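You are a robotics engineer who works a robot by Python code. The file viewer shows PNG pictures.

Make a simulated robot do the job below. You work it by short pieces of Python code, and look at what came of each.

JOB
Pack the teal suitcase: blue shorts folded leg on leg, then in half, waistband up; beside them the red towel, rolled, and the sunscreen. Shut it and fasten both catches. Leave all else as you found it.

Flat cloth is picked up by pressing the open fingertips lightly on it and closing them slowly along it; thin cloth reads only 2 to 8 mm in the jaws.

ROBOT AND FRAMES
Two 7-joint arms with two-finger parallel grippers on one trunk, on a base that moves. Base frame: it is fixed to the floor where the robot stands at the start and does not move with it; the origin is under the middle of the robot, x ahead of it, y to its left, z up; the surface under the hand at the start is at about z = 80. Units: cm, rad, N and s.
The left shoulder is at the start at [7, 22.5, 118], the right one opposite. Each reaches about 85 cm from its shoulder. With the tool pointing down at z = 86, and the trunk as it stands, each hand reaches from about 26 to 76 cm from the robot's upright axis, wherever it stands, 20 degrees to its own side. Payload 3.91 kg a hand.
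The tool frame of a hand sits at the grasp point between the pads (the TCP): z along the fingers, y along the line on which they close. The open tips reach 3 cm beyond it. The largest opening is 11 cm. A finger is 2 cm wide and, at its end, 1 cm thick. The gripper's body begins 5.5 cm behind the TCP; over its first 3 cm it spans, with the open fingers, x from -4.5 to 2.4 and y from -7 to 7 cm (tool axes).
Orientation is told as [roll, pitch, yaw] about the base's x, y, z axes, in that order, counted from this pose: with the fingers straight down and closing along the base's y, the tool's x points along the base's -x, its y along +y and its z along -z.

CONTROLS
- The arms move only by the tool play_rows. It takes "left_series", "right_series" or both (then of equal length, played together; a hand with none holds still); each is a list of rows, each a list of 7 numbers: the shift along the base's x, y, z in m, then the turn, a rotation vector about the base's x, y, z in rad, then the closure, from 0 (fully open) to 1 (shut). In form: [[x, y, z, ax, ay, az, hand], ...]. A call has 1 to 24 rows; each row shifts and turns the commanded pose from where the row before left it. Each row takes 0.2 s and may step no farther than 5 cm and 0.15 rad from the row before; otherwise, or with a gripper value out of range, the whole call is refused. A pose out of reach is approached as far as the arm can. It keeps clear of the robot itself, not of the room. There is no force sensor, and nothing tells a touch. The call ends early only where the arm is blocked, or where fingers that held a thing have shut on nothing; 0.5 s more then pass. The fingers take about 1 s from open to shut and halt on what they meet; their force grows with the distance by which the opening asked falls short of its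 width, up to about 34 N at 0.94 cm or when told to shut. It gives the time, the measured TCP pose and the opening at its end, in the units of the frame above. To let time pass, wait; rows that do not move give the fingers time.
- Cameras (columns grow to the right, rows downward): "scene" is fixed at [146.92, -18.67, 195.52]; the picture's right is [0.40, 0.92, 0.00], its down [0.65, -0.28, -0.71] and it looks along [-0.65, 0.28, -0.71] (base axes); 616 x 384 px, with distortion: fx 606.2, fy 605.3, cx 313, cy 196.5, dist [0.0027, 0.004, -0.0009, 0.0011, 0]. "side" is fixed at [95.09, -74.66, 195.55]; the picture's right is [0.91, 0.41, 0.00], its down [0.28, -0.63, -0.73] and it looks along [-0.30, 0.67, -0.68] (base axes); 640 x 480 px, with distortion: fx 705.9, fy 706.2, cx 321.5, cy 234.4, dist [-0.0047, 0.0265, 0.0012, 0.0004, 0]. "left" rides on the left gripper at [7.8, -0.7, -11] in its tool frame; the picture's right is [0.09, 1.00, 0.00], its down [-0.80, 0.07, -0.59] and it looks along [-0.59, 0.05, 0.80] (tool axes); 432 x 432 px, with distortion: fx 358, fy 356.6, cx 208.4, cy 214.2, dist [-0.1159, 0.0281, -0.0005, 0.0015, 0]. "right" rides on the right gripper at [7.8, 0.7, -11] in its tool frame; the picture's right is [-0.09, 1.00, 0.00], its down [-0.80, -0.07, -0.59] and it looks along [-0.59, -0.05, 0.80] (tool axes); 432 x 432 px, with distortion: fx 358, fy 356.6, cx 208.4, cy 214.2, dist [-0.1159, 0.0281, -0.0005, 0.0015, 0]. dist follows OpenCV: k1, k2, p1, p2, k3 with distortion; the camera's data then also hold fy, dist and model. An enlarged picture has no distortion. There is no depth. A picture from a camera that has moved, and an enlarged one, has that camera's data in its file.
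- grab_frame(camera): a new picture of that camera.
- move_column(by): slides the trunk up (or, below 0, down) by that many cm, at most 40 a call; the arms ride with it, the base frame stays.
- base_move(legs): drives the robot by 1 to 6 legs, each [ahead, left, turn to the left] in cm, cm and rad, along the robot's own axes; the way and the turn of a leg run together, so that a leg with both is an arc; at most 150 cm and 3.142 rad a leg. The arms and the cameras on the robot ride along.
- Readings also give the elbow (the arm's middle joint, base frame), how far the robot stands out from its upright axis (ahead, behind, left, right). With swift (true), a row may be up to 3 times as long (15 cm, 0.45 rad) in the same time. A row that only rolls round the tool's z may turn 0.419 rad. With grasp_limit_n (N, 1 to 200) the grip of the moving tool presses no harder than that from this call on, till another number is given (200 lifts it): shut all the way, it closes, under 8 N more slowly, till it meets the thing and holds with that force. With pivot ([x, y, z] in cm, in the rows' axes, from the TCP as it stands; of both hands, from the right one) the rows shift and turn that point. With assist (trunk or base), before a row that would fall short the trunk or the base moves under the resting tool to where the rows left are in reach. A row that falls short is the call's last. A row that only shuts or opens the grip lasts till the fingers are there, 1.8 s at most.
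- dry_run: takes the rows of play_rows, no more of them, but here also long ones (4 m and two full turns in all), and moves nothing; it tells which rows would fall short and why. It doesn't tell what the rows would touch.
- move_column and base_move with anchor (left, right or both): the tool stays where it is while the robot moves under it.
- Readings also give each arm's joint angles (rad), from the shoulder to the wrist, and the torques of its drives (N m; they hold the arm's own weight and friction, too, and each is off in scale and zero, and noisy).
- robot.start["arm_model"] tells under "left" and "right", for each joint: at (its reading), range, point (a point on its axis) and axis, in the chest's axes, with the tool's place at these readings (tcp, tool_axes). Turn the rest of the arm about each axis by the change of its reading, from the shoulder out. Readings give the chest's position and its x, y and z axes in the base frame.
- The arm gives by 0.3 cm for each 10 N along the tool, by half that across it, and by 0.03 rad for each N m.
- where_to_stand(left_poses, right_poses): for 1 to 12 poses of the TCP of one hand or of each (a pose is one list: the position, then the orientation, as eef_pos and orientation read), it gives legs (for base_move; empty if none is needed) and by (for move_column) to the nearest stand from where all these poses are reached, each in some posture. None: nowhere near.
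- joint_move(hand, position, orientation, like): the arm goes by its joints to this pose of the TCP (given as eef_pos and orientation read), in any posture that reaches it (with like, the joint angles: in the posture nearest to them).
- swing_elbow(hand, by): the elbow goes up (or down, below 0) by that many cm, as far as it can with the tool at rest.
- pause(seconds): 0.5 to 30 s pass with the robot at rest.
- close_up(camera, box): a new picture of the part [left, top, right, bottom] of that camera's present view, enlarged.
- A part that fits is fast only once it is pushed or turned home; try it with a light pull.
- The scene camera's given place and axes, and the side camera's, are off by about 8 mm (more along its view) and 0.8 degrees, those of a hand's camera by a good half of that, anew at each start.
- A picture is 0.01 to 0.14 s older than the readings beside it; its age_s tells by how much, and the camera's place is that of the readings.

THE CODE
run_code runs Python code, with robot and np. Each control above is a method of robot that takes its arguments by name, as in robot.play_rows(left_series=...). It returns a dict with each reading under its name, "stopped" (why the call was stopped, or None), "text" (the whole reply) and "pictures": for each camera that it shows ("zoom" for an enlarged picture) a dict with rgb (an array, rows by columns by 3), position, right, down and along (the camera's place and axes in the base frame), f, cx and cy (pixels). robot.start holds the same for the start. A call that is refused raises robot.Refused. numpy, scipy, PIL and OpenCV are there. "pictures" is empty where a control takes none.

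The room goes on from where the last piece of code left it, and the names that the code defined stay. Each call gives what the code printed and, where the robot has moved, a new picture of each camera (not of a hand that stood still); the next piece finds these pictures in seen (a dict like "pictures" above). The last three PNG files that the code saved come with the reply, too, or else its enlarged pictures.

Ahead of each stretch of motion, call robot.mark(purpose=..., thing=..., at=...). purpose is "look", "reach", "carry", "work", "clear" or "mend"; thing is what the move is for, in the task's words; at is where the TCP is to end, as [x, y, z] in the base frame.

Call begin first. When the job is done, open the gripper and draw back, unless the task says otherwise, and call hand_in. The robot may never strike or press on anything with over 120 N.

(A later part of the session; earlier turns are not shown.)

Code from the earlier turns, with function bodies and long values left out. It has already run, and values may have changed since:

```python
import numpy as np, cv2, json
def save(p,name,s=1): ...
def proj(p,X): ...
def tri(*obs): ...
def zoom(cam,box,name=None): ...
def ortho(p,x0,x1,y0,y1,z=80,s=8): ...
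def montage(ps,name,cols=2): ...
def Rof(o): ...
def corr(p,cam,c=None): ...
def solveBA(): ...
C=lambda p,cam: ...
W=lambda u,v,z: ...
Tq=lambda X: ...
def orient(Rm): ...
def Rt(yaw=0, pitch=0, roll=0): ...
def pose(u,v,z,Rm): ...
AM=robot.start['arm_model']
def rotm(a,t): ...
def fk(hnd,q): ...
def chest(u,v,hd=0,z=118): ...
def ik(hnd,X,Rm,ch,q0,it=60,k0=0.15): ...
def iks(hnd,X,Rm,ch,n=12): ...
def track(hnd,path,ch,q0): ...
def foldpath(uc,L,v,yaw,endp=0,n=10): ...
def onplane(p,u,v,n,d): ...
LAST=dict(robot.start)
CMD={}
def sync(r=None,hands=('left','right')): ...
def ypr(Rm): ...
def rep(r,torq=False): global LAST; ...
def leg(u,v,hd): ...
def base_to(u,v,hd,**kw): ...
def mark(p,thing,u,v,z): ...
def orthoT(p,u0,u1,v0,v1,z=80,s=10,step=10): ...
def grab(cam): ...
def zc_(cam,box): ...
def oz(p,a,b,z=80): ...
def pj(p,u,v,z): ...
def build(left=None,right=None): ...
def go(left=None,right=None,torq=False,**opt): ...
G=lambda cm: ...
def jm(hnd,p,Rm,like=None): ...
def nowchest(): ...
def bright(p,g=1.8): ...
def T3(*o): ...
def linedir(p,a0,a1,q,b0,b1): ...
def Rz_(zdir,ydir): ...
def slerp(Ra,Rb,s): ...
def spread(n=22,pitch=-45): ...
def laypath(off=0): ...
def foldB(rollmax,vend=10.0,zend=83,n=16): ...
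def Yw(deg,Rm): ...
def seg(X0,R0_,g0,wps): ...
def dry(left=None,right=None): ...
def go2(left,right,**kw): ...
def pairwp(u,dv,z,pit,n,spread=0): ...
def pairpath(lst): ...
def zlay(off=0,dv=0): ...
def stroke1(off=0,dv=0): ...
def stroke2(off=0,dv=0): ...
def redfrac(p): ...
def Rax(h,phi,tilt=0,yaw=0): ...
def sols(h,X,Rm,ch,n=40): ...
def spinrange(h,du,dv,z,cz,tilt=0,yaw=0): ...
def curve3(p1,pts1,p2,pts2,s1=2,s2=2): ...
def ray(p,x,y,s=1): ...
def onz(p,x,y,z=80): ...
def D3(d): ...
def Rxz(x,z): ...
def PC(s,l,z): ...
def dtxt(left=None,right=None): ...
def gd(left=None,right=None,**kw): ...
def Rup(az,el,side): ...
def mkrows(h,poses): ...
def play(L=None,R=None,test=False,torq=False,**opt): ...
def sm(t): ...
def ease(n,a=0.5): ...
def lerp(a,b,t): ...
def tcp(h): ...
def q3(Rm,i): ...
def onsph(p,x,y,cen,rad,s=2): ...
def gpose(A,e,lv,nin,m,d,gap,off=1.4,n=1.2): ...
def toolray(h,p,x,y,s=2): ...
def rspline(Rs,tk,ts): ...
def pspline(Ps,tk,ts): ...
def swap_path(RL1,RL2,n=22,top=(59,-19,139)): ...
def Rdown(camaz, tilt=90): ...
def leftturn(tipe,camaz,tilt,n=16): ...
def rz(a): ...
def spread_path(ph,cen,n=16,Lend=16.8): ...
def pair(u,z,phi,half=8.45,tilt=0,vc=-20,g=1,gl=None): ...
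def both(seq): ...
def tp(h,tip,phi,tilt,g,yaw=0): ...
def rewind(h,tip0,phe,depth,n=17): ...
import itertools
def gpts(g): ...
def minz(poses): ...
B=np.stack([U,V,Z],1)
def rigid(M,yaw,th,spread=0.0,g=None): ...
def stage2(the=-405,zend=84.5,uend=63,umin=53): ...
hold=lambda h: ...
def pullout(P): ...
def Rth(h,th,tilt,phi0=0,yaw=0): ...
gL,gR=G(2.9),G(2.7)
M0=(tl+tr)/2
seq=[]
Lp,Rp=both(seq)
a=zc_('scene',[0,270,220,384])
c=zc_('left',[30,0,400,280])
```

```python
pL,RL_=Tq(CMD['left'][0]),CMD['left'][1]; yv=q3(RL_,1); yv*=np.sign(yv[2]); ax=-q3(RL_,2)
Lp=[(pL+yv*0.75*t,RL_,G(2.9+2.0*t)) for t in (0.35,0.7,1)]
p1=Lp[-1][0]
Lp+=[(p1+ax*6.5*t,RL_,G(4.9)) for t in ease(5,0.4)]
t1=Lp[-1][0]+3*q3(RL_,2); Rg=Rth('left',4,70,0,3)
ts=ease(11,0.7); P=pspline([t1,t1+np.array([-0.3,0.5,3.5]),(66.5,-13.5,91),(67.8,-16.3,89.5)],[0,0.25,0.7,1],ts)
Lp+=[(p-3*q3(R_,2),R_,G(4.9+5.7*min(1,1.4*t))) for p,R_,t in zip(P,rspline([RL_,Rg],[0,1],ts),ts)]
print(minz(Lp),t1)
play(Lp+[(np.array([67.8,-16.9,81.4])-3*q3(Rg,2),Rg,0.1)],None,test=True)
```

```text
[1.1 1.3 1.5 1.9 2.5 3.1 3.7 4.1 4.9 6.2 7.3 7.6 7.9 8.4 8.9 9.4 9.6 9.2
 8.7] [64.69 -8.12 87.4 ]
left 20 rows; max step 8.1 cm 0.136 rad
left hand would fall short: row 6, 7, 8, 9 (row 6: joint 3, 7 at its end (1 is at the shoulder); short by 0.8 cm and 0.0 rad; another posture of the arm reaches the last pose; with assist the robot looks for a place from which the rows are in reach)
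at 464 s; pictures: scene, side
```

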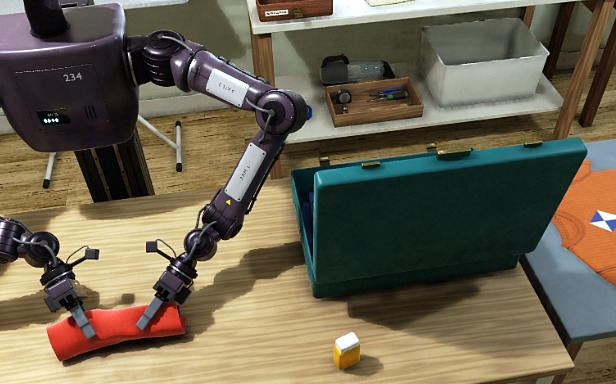

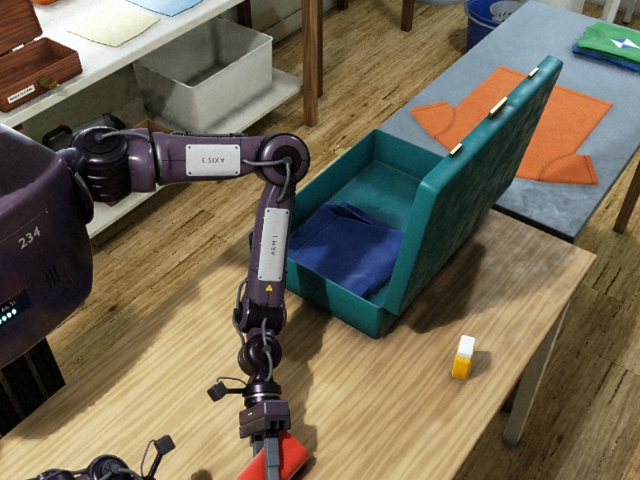

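```python
rad=ax.copy(); rad[1]=0; rad/=np.linalg.norm(rad)
Lp=[(pL+yv*0.75*t,RL_,G(2.9+2.0*t)) for t in (0.35,0.7,1)]
t0=Lp[-1][0]+3*q3(RL_,2); R1=Rth('left',-43,48,0,3)
t1=t0+rad*6.0+np.array([0,1.5,0.3])
ts=ease(5,0.3); Lp+=[(lerp(t0,t1,t)-3*q3(R_,2),R_,G(4.9+0.6*t)) for t,R_ in zip(ts,rspline([RL_,R1],[0,1],ts))]
ts=ease(9,0.5); P=pspline([t1,t1+np.array([-0.3,0,3.0]),(66.3,-14.5,91),(67.8,-16.3,89.5)],[0,0.25,0.7,1],ts)
Lp+=[(p-3*q3(R_,2),R_,G(5.5+5.1*min(1,1.4*t))) for p,R_,t in zip(P,rspline([R1,Rg],[0,1],ts),ts)]
print(minz(Lp),t1)
play(Lp+[(np.array([67.8,-16.9,81.4])-3*q3(Rg,2),Rg,0.1)],None,test=True)
```

```text
[1.1 1.3 1.5 2.1 2.9 3.8 4.6 5.3 6.5 7.9 8.5 8.7 9.  9.4 9.7 9.5 8.7] [ 63.68 -11.02  88.36]
left 18 rows; max step 8.1 cm 0.125 rad
every row is in reach
at 464 s; pictures: scene, side
```

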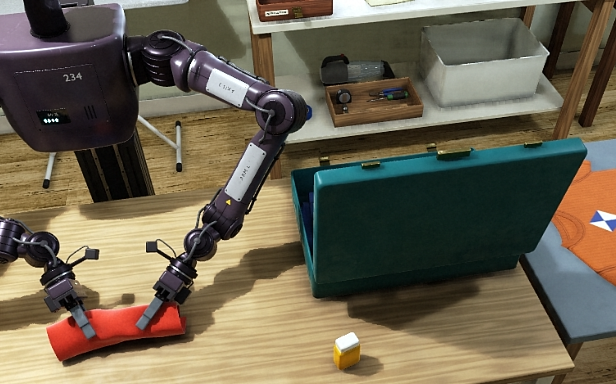

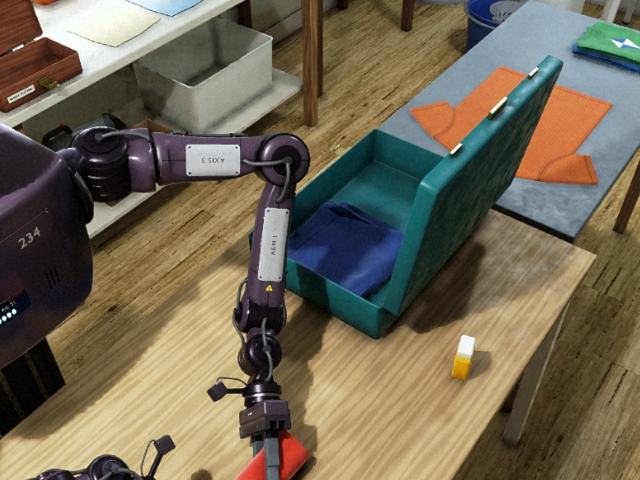

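```python
from scipy.spatial import cKDTree
def boxpts(x,y,z,st=1.0):
    return np.array(list(itertools.product(*[np.linspace(a_,b_,max(2,int((b_-a_)/st)+1)) for a_,b_ in (x,y,z)])))
def cloud(p,R_,g):
    gap=11*(1-g)
    P=np.vstack([boxpts((-2.4,2.4),(-6.5,6.5),(-11,-5.5)),boxpts((-4.5,-2),(-2,2),(-9,-5.5)),boxpts((7.5,10.5),(-2.3,2.3),(-13.5,-9.8)),boxpts((3,8),(-.7,.7),(-13,-11.5)),
       boxpts((-1,1),(gap/2,gap/2+1.8),(-5.5,3)),boxpts((-1,1),(-gap/2-1.8,-gap/2),(-5.5,3)),boxpts((-3.6,3.6),(-3.6,3.6),(-23,-11),1.5)])
    return np.array(p)+P@(B.T@R_).T
def handgap(Ls,Rpose):
    T_=cKDTree(cloud(*Rpose)); return np.round([T_.query(cloud(*l_))[0].min() for l_ in Ls],1)
Rpose=(Tq(CMD['right'][0]),CMD['right'][1],G(2.7))
fin=[(np.array([67.8,-16.9,z])-3*q3(Rg,2),Rg,G(10.6)) for z in (87,84,81.4)]
hg=handgap(Lp+fin,Rpose); print(hg); assert hg[:len(Lp)].min()>2
mark('reach','red towel',*fin[-1][0])
r=play(Lp,None)
a=zc_('scene',[0,270,220,384]); save(bright(a,1.2),'a.png',2)
c=zc_('left',[0,0,432,280]); save(bright(c,1.2),'c.png',2)
```

```text
[6.3 6.3 6.3 6.6 7.2 7.9 8.6 9.1 9.1 8.2 7.7 6.8 5.7 4.5 4.  4.  4.3 4.5
 4.8 2.7]
left 17 rows; max step 2.1 cm 0.125 rad
L uvz [ 67.93 -15.29  92.32] ypr [ 94.3   2.7 -20.1] gap 10.54 err [-0.01 -0.02  0.01] q [ 1.73  0.54 -2.    1.63 -0.92  0.32 -1.95] elb [ 51.  15. 127.]
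R uvz [ 66.65 -23.55  86.04] ypr [-57.8 -45.1  35.5] gap 2.67 err [ 0.   -0.08  0.07] q [ 1.51  0.54 -2.39  1.96  0.25 -0.83 -2.75] elb [ 52. -58. 121.]
t 468.3 base [ 18.24 -22.08] 1.1 chest z 123.71
at 468 s; pictures: scene, left, side, a.png, c.png
```

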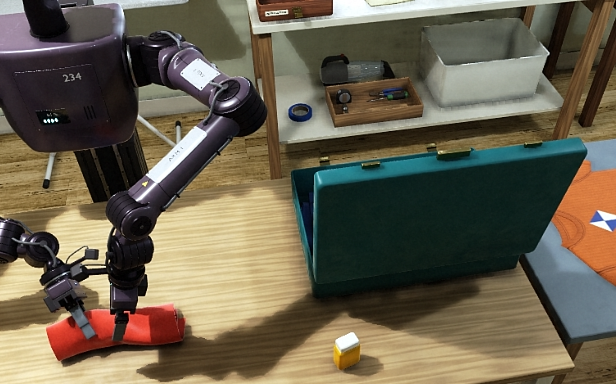

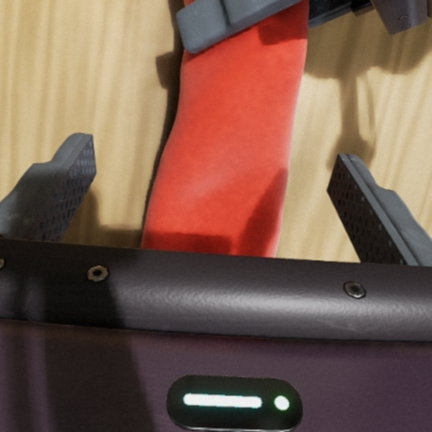

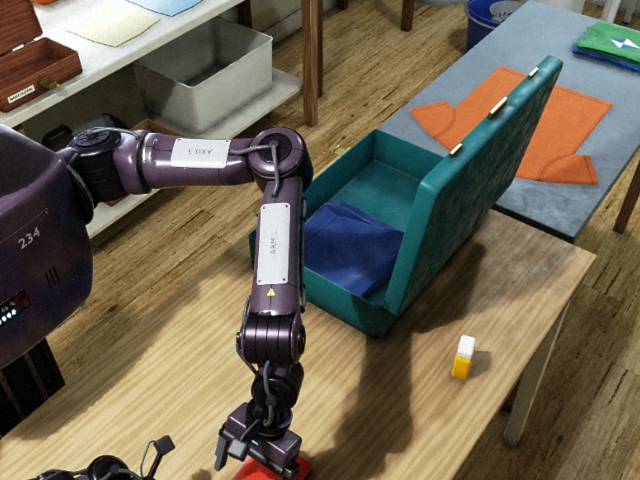

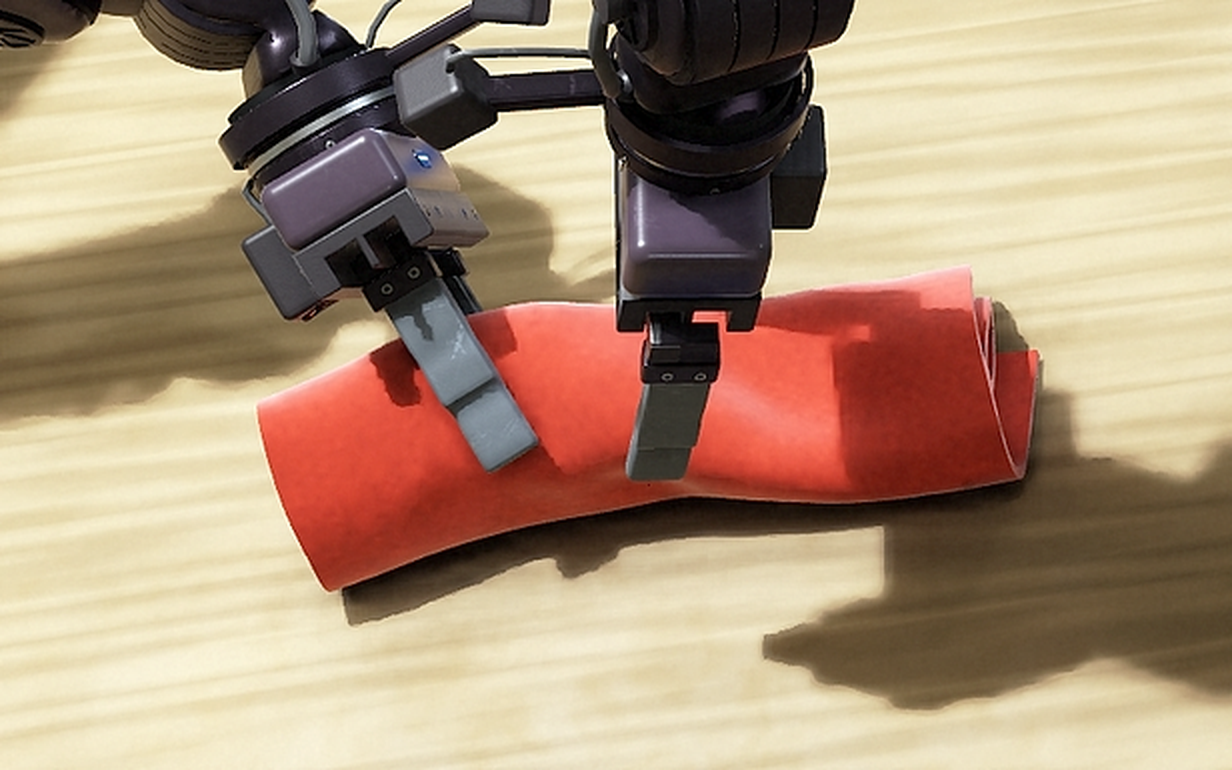

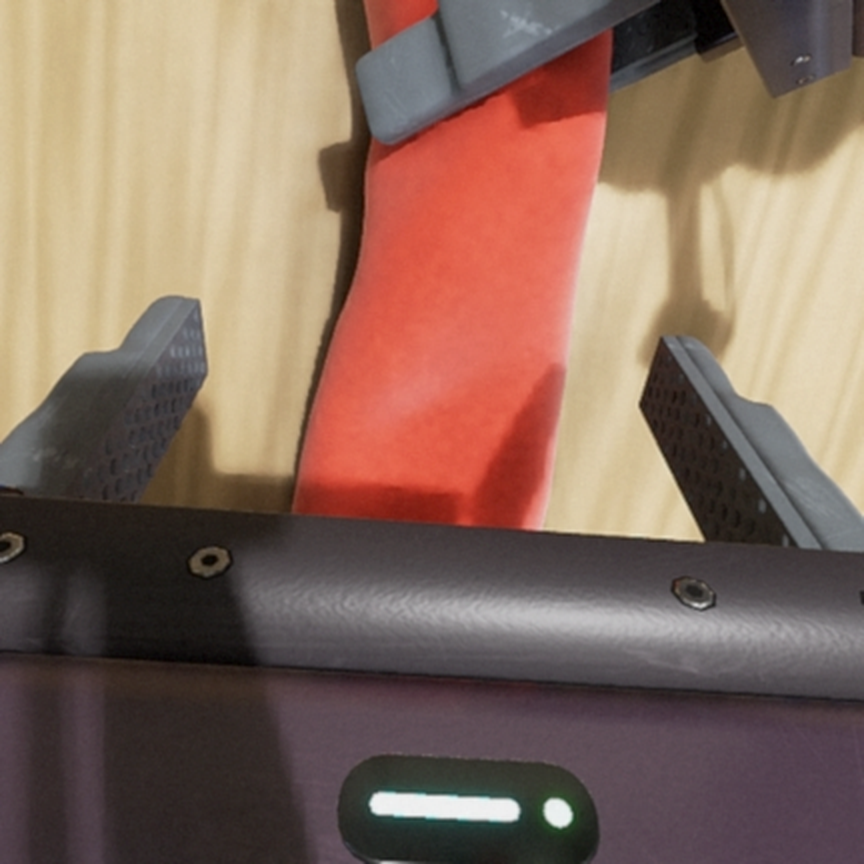

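```python
f_=oz(c,355/2,270/2,82); n_=oz(c,582/2,270/2,85.5); print(f_,n_,oz(c,300/2,480/2,82),oz(c,552/2,480/2,85))
print('ends',oz(a,258/2,405/2,85),oz(a,330/2,590/2,81.5),oz(a,970/2,267/2,84.5),oz(a,1020/2,478/2,81),oz(a,1038/2,352/2,80.4))
uc=(f_[0]+n_[0])/2; t0=Tq(CMD['left'][0])+3*q3(Rg,2)
Lp=[(lerp(t0,(uc,-16.8,81.5),t)-3*q3(Rg,2),Rg,G(10.6-1.2*t)) for t in ease(5,0.8)]
pe=Lp[-1][0]; Lc=[(pe,Rg,G(9.4-5.6*t)) for t in ease(5,0)]
print(minz(Lp+Lc),handgap(Lp+Lc,Rpose)); assert handgap(Lp+Lc,Rpose).min()>2
r=play(Lp+Lc,None)
c=zc_('left',[0,0,432,280]); save(bright(c,1.2),'c.png',2)
```

```text
[ 69.75 -17.84  82.  ] [ 63.19 -18.81  85.5 ] [ 70.94 -10.22  82.  ] [ 62.64 -12.13  85.  ]
ends [ 65.1  -32.34  85.  ] [ 71.57 -29.94  81.5 ] [63.26 -5.25 84.5 ] [71.1  -4.01 81.  ] [64.9  -3.26 80.4 ]
[7.7 5.8 3.6 1.7 0.7 0.8 0.8 0.8 0.9 0.9] [4.4 4.5 4.4 3.1 2.2 2.2 2.2 2.2 2.2 2.2]
left 10 rows; max step 2.2 cm 0.000 rad
L uvz [ 66.65 -15.7   84.36] ypr [ 94.2   3.  -20.3] gap 3.6 err [0.04 0.07 0.05] q [ 1.57  0.5  -2.06  1.56 -0.8   0.22 -2.  ] elb [ 52.  13. 123.]
R uvz [ 66.65 -23.54  86.03] ypr [-57.8 -45.1  35.5] gap 2.67 err [-0.   -0.07  0.06] q [ 1.51  0.54 -2.39  1.96  0.25 -0.83 -2.75] elb [ 52. -58. 121.]
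t 471.8 base [ 18.25 -22.08] 1.1 chest z 123.71
at 472 s; pictures: scene, left, side, c.png
```

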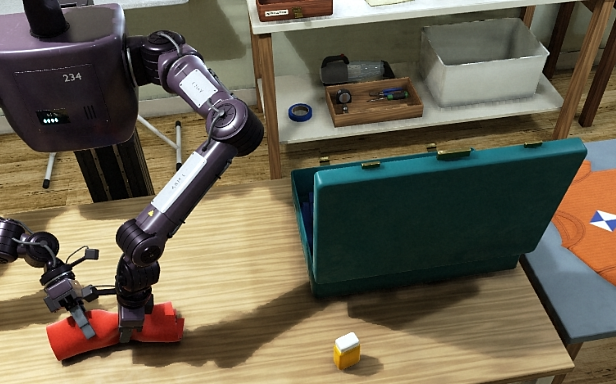

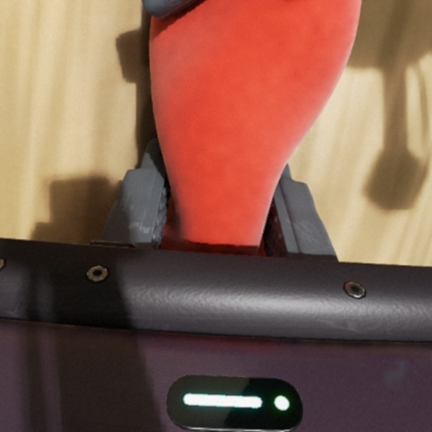

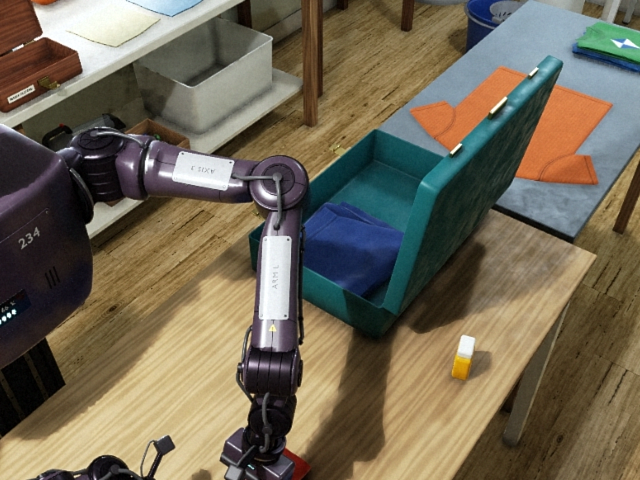

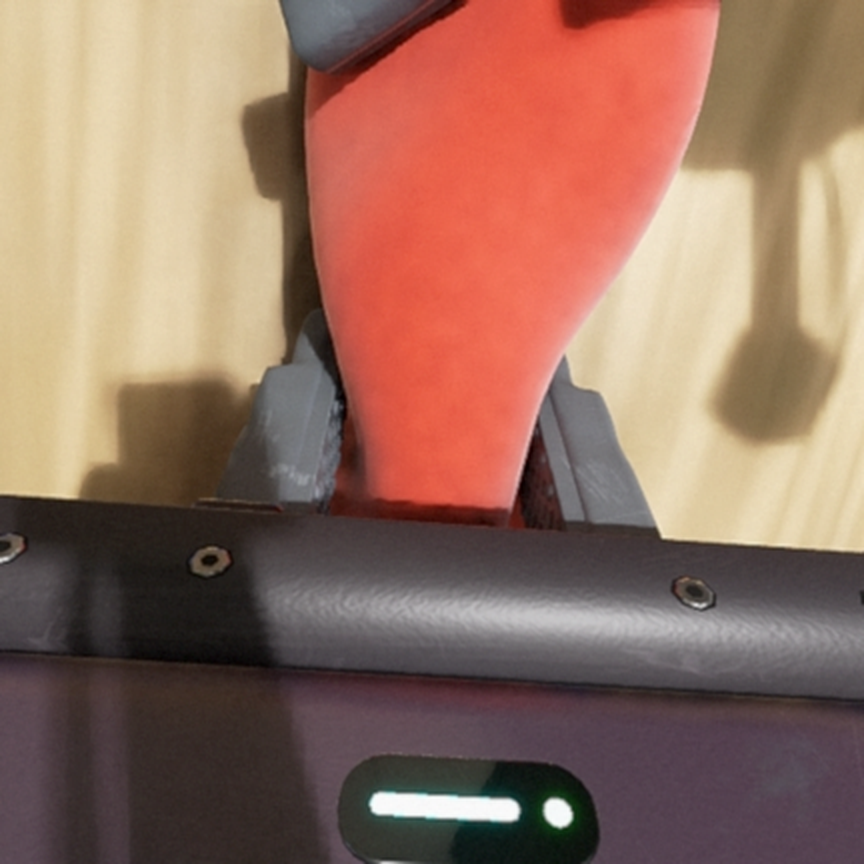

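```python
pL,RL_=Tq(CMD['left'][0]),CMD['left'][1]
r=play([(pL,RL_,G(2.8)),(pL,RL_,G(1.2))],None,grasp_limit_n=5)
pR,RR_=Tq(CMD['right'][0]),CMD['right'][1]; yv=q3(RR_,1); yv*=np.sign(yv[2]); ax=-q3(RR_,2)
Rp=[(pR+yv*0.8*t+ax*0.3*t,RR_,G(2.7+2.2*t)) for t in (0.35,0.7,1)]
p1=Rp[-1][0]; Rp+=[(p1+ax*7*t,RR_,G(4.9)) for t in ease(5,0.4)]
print(minz(Rp),handgap(Rp,(pL,RL_,G(2.5))))
mark('clear','red towel',*Rp[-1][0])
play(None,Rp,test=True)
ql=np.array(LAST['left_joint angles']); qr=np.array(LAST['right_joint angles'])
RLc=Rth('left',-8,70,0,90)
for bs in [(18,32,0,123.7),(18,32,0,132),(12,32,0,123.7),(0,44,0,123.7)]:
    ch=chest(*bs)
    print(bs,'L in case',[ (np.round(q,2).tolist(),round(e_,1)) for q,e_,a_,P in [ik('left',W(47,62,84.3),RLc,ch,ql,150)]])
    for nm,X,Rm in [('pick',(81.5,28.5,86.5),Rax('right',0,45,-13)),('put70',(50,68,87.2),Rax('right',0,45,-30)),('put62',(50,60,87.2),Rax('right',0,45,-30))]:
        q,e_,a_,P=ik('right',W(*X),Rm,ch,np.array([1.2,0.7,-1.7,1.3,-0.4,0.6,-2.3]),150); print('    ',nm,np.round(q,2),round(e_,1))
```

```text
left 2 rows; max step 0.0 cm 0.000 rad
L uvz [ 66.6  -15.75  84.42] ypr [ 94.1   2.5 -20.1] gap 2.67 err [-0.01  0.01  0.11] q [ 1.57  0.5  -2.06  1.57 -0.8   0.21 -2.  ] elb [ 52.  13. 123.]
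R uvz [ 66.64 -23.53  86.03] ypr [-57.8 -45.1  35.5] gap 2.67 err [-0.01 -0.06  0.06] q [ 1.51  0.54 -2.39  1.96  0.25 -0.83 -2.74] elb [ 52. -58. 121.]
t 473.2 base [ 18.24 -22.08] 1.1 chest z 123.71
[2.1 2.1 2.1 2.7 3.6 4.6 5.4 6.1] [2.  1.8 1.6 1.6 2.3 3.7 4.2 4.2]
right 8 rows; max step 1.7 cm 0.000 rad
every row is in reach
(18, 32, 0, 123.7) L in case [([-0.71, 1.14, 0.09, 2.41, -0.98, -0.98, -1.31], np.float64(0.0))]
     pick [ 1.32  0.43 -1.78  1.01 -0.56  0.47 -2.16] 0.0
     put70 [ 0.8  -0.32 -1.6   1.27 -0.4  -0.86 -1.91] 0.0
     put62 [ 0.85 -0.05 -1.63  1.6  -0.44 -0.89 -1.81] 0.0
(18, 32, 0, 132) L in case [([-0.12, 1.34, -0.88, 2.19, -0.33, -0.93, -1.53], np.float64(0.0))]
     pick [ 1.19  0.27 -1.88  0.73 -0.41  0.58 -2.18] 0.0
     put70 [ 0.69 -0.35 -1.72  1.05 -0.17 -0.7  -2.07] 0.0
     put62 [ 0.76 -0.07 -1.77  1.4  -0.16 -0.76 -2.  ] 0.0
(12, 32, 0, 123.7) L in case [([0.3, 1.33, -0.83, 2.26, -1.06, -0.83, -0.99], np.float64(0.0))]
     pick [ 1.34  0.14 -1.99  0.5  -0.44  0.79 -2.06] 0.0
     put70 [ 0.89 -0.34 -1.55  1.13 -0.46 -0.71 -1.89] 0.0
     put62 [ 0.92 -0.06 -1.58  1.47 -0.49 -0.75 -1.81] 0.0
(0, 44, 0, 123.7) L in case [([1.36, 0.72, -1.8, 1.85, -1.21, -0.63, -0.5], np.float64(0.0))]
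     pick [ 1.66  0.53 -2.33  1.   -0.18  0.85 -1.85] 16.4
     put70 [ 1.07 -0.   -1.55  1.25 -0.54 -0.44 -1.82] 0.0
     put62 [ 1.05  0.26 -1.53  1.49 -0.55 -0.43 -1.84] 0.0
at 473 s; pictures: scene, left, side
```

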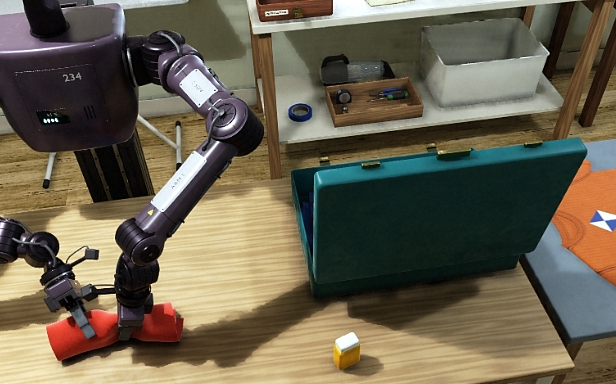

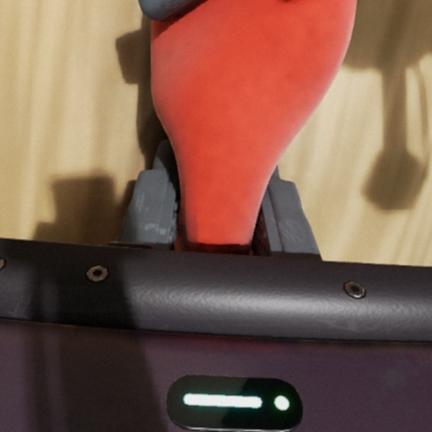

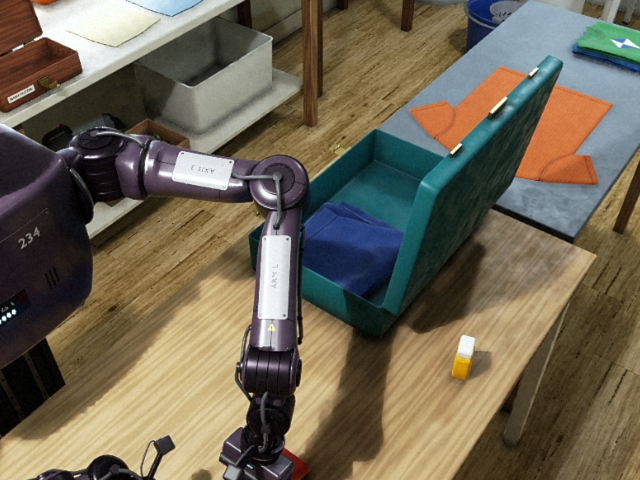

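```python
import inspect
print(len(Rp))
for r in Rp: print(np.round(r[0],2), r[2])
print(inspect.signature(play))
print(tcp('left'),tcp('right'))
p=grab('side'); save(p,'s.png',2)
p2=grab('scene'); save(p2,'c.png',2)
```

```text
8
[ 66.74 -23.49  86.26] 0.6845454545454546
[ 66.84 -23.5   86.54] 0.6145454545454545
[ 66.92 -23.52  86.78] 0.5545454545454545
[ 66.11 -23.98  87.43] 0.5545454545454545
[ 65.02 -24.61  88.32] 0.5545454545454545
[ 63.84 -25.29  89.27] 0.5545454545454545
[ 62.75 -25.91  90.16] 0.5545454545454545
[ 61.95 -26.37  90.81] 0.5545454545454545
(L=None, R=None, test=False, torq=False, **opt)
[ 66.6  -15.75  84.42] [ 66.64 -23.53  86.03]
at 473 s; pictures: s.png, c.png
```

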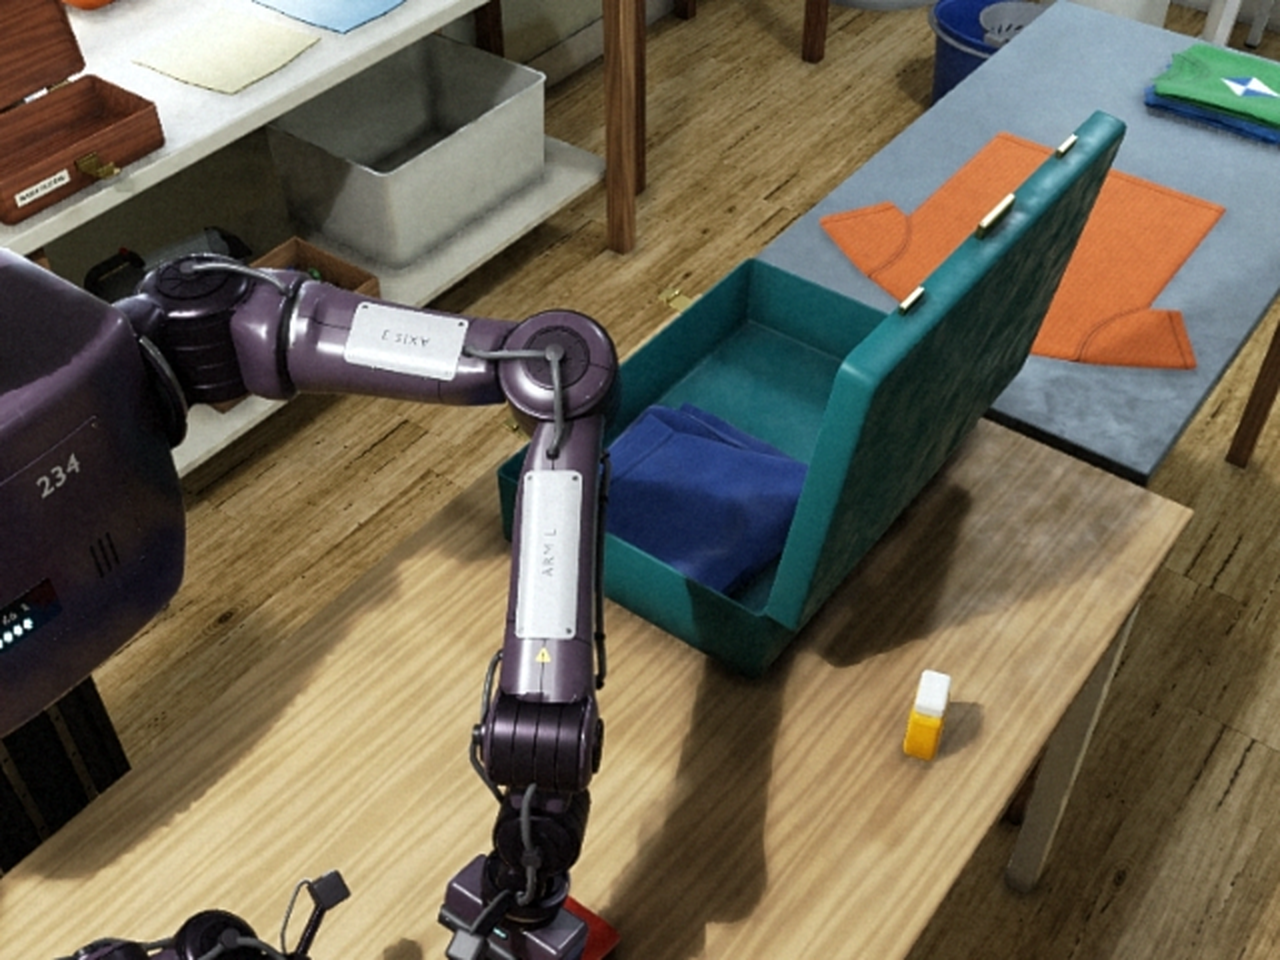

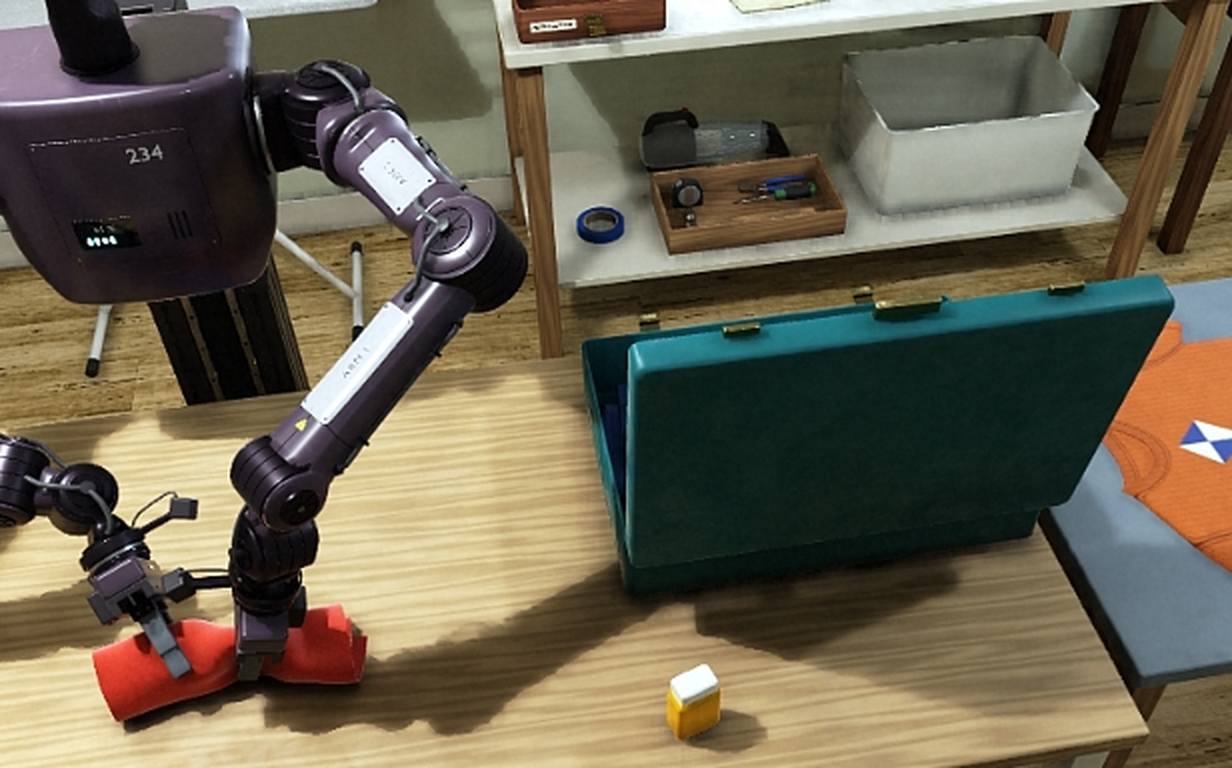

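```python
mark('clear','red towel',61.95,-26.37,90.81)
r=play(None,Rp)
p=zc_('scene',[20,250,220,380]); save(p,'a.png',1)
```

```text
right 8 rows; max step 1.7 cm 0.000 rad
L uvz [ 66.58 -15.76  84.37] ypr [ 94.2   2.8 -20.1] gap 2.26 err [-0.03  0.01  0.06] q [ 1.57  0.49 -2.06  1.56 -0.8   0.21 -2.  ] elb [ 52.  13. 123.]
R uvz [ 61.86 -26.3   90.73] ypr [-58.  -45.   35.4] gap 4.87 err [-0.09  0.07 -0.08] q [ 1.64  0.68 -2.48  2.22  0.33 -0.91 -2.85] elb [ 50. -62. 124.]
t 475.9 base [ 18.24 -22.08] 1.1 chest z 123.91
at 476 s; pictures: scene, right, left, side, a.png
```

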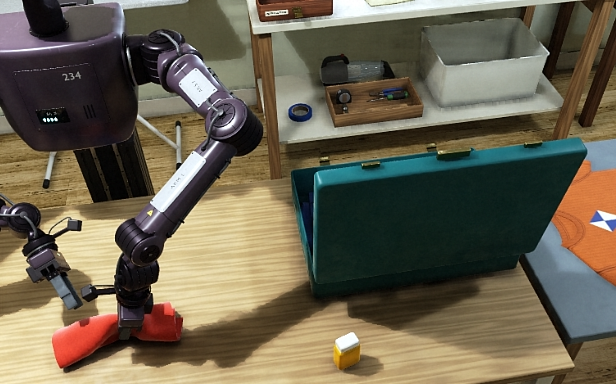

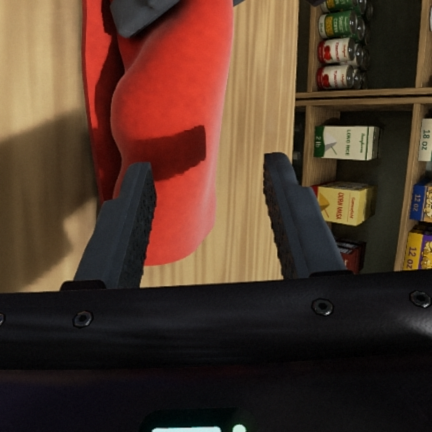

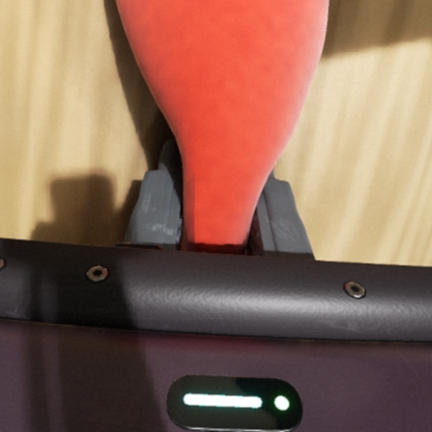

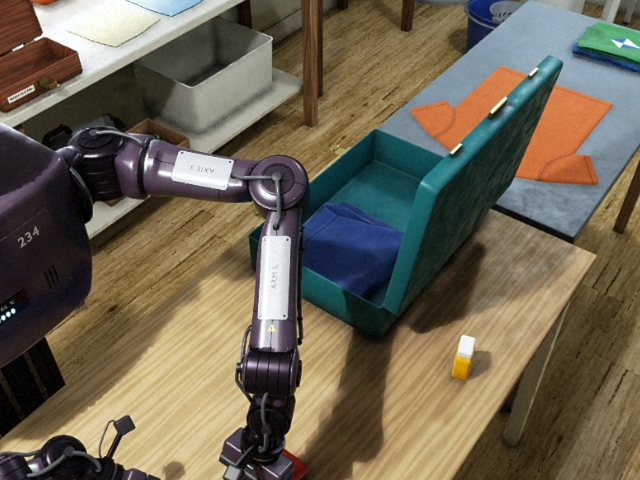

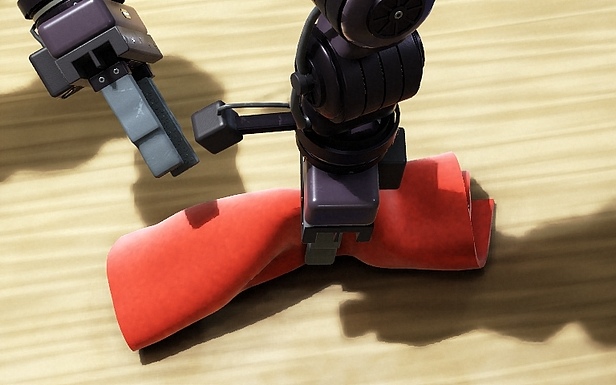

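```python
pr=grab('right'); save(bright(pr,1.3),'a.png',2)
p=zc_('scene',[40,280,200,380]); save(bright(p,1.3),'b.png',2)
pl=grab('left'); save(pl,'c.png',2)
```

```text
at 476 s; pictures: a.png, b.png, c.png
```

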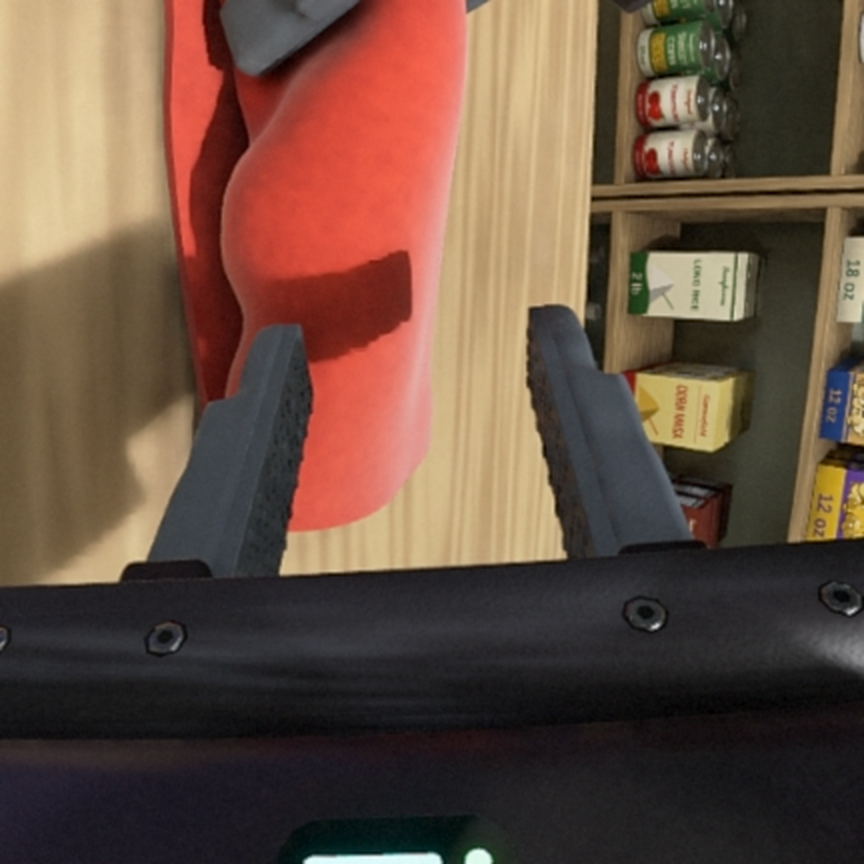

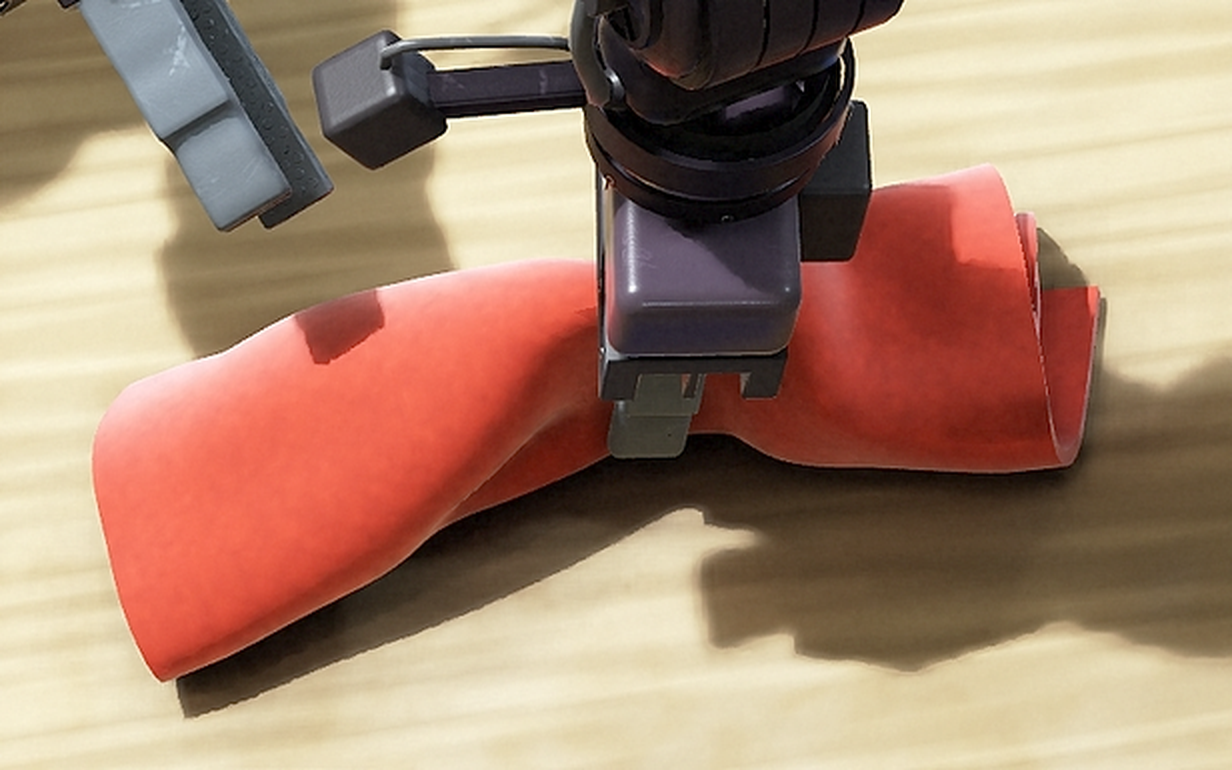

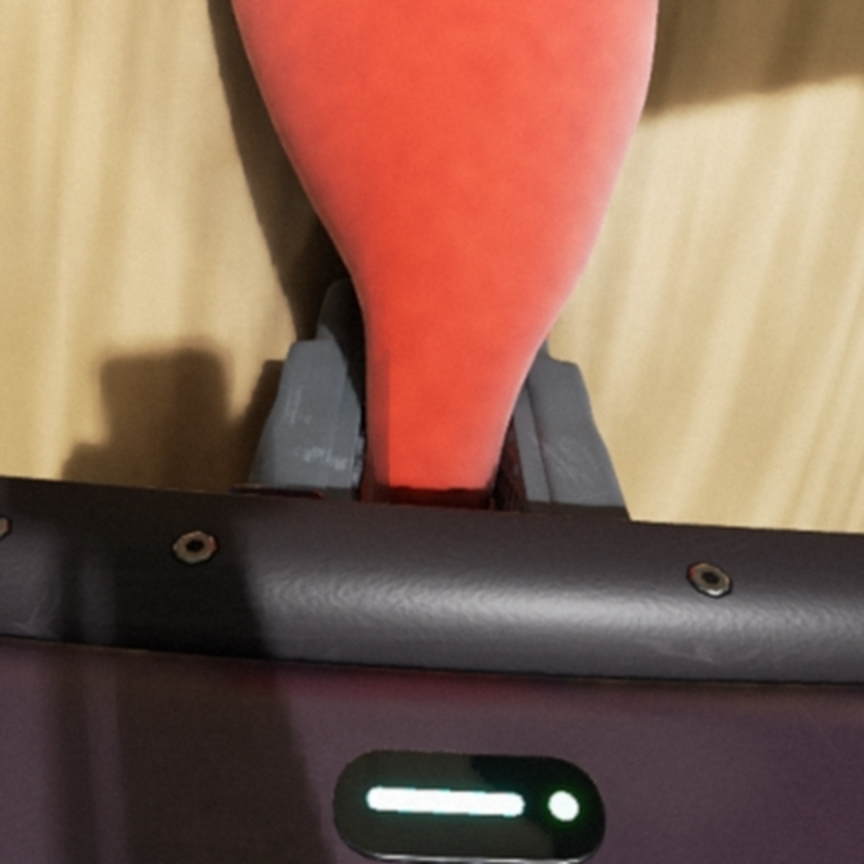

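```python
print(LAST.keys())
print(AM['left']['lo'],AM['left']['hi'])
qL=np.array([1.57,0.49,-2.06,1.56,-0.8,0.21,-2.]); qR=np.array([1.64,0.68,-2.48,2.22,0.33,-0.91,-2.85])
def chain(h,poses,ch,q):
    for nm,p,R in poses:
        q,e,a,P=ik(h,W(*p),R,ch,q,80)
        print(' ',h,nm,'e %.2f a %.3f'%(e,a),np.round(q,2),'elb',np.round(Tq(P[3])),'j6',np.round(Tq(P[5])))
    return q
ch0=chest(18.24,-22.08,1.1,123.9)
print(np.round(q3(CMD['left'][1],2),3),np.round(q3(CMD['left'][1],0),3))
for v0 in (24,28,32):
    print('v0',v0)
    dv=v0+22.08
    q=chain('left',[('lift',(65,-13,95),Rth('left',4,70,0,-10)),('mid',(58,0,101),Rth('left',4,70,0,-50)),('carry',(49.6,65-dv,102),Rth('left',4,70,0,-90))],ch0,qL)
    ch=chest(18.24,v0,1.1,123.9)
    chain('left',[('carry',(49.6,65,102),Rth('left',4,70,0,-90)),('put',(49.6,62,84.6),Rth('left',4,70,0,-90))],ch,q)
    q=chain('right',[('park',(76,17-dv,97),Rax('right',0,50,-13))],ch0,qR)
    chain('right',[('pre',(80,22,93.5),Rax('right',0,50,-13)),('pick',(81.8,29.5,85.5),Rax('right',0,50,-13))],ch,q)
```

```text
dict_keys(['stopped', 'text', 'time_s', 'left_eef_pos', 'left_orientation', 'left_finger_gap', 'left_joint angles', 'left_joint torques', 'left_elbow', 'right_eef_pos', 'right_orientation', 'right_finger_gap', 'right_joint angles', 'right_joint torques', 'right_elbow', 'trunk travel left (down, up)', 'robot x, y, heading', 'stands out', 'chest position', 'chest axes', 'pictures', 'arm_model', "left joints allow a turn about the tool's z of", "right joints allow a turn about the tool's z of", 'left hand out of reach, approached as far as the arm can', 'right hand out of reach, approached as far as the arm can', 'stopped in row 13 (right hand)', 'stopped in row 4 (left hand)'])
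[-1.15 -0.4  -2.57  0.03 -1.47 -2.01 -3.  ] [2.97 2.57 2.57 2.51 1.47 2.01 3.  ]
[-0.05 -0.34 -0.94] [ 0.07 -0.94  0.34]
v0 24
  left lift e 0.00 a 0.000 [ 1.73  0.61 -1.92  1.7  -1.07  0.37 -2.19] elb [ 50.  17. 127.] j6 [ 67.  -7. 113.]
  left mid e 0.00 a 0.000 [ 2.26  0.74 -2.42  1.92 -1.1   0.71 -2.97] elb [ 43.  20. 138.] j6 [ 64.   3. 119.]
  left carry e 13.60 a 0.491 [ 2.41  0.82 -2.42  2.49 -1.38  0.3  -2.97] elb [ 40.  22. 139.] j6 [ 48.   1. 118.]
  left carry e 13.60 a 0.491 [ 2.41  0.82 -2.42  2.49 -1.38  0.3  -2.97] elb [ 40.  68. 139.] j6 [ 48.  47. 118.]
  left put e 12.25 a 0.441 [ 1.81  0.68 -2.42  2.29 -1.29 -0.14 -2.97] elb [ 48.  65. 128.] j6 [ 47.  45. 104.]
  right park e 0.00 a 0.000 [ 1.5   0.75 -1.69  1.52 -0.8   0.32 -2.04] elb [ 49. -63. 122.] j6 [ 73. -41. 112.]
  right pre e 0.00 a 0.000 [ 1.44  0.51 -1.69  1.24 -0.76  0.33 -2.08] elb [ 53. -11. 120.] j6 [ 77.  10. 108.]
  right pick e 0.00 a 0.000 [ 1.32  0.19 -1.77  0.86 -0.63  0.37 -2.1 ] elb [ 55.  -1. 116.] j6 [ 79.  18. 100.]
v0 28
  left lift e 0.00 a 0.000 [ 1.73  0.61 -1.92  1.7  -1.07  0.37 -2.19] elb [ 50.  17. 127.] j6 [ 67.  -7. 113.]
  left mid e 0.00 a 0.000 [ 2.26  0.74 -2.42  1.92 -1.1   0.71 -2.97] elb [ 43.  20. 138.] j6 [ 64.   3. 119.]
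  left carry e 12.25 a 0.407 [ 2.45  0.74 -2.42  2.49 -1.27  0.4  -2.97] elb [ 40.  20. 141.] j6 [ 48.  -1. 119.]
  left carry e 12.25 a 0.407 [ 2.45  0.74 -2.42  2.49 -1.27  0.4  -2.97] elb [ 40.  71. 141.] j6 [ 48.  49. 119.]
  left put e 10.75 a 0.383 [ 1.84  0.6  -2.42  2.27 -1.21 -0.06 -2.97] elb [ 49.  67. 129.] j6 [ 48.  47. 104.]
  right park e 0.00 a 0.000 [ 1.52  0.83 -1.7   1.52 -0.81  0.37 -2.1 ] elb [ 48. -65. 123.] j6 [ 73. -45. 112.]
  right pre e 0.00 a 0.000 [ 1.45  0.6  -1.71  1.27 -0.77  0.38 -2.12] elb [ 52.  -9. 121.] j6 [ 77.  10. 108.]
  right pick e 0.00 a 0.000 [ 1.32  0.29 -1.78  0.93 -0.63  0.39 -2.13] elb [ 54.  -0. 116.] j6 [ 79.  18. 100.]
v0 32
  left lift e 0.00 a 0.000 [ 1.73  0.61 -1.92  1.7  -1.07  0.37 -2.19] elb [ 50.  17. 127.] j6 [ 67.  -7. 113.]
  left mid e 0.00 a 0.000 [ 2.26  0.74 -2.42  1.92 -1.1   0.71 -2.97] elb [ 43.  20. 138.] j6 [ 64.   3. 119.]
  left carry e 10.77 a 0.324 [ 2.48  0.67 -2.42  2.49 -1.17  0.47 -2.97] elb [ 41.  19. 142.] j6 [ 49.  -3. 119.]
  left carry e 10.77 a 0.324 [ 2.48  0.67 -2.42  2.49 -1.17  0.47 -2.97] elb [ 41.  73. 142.] j6 [ 49.  51. 119.]
  left put e 9.25 a 0.326 [ 1.86  0.53 -2.42  2.24 -1.13  0.02 -2.97] elb [ 50.  69. 130.] j6 [ 49.  50. 104.]
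  right park e 0.00 a 0.000 [ 1.53  0.9  -1.72  1.51 -0.83  0.43 -2.17] elb [ 46. -66. 123.] j6 [ 73. -49. 112.]
  right pre e 0.00 a 0.000 [ 1.46  0.68 -1.73  1.28 -0.77  0.43 -2.17] elb [ 50.  -7. 121.] j6 [ 77.  10. 108.]
  right pick e 0.00 a 0.000 [ 1.33  0.39 -1.79  0.98 -0.63  0.42 -2.16] elb [ 53.   1. 117.] j6 [ 79.  18. 100.]
at 476 s; pictures: none, as the robot has not moved
```

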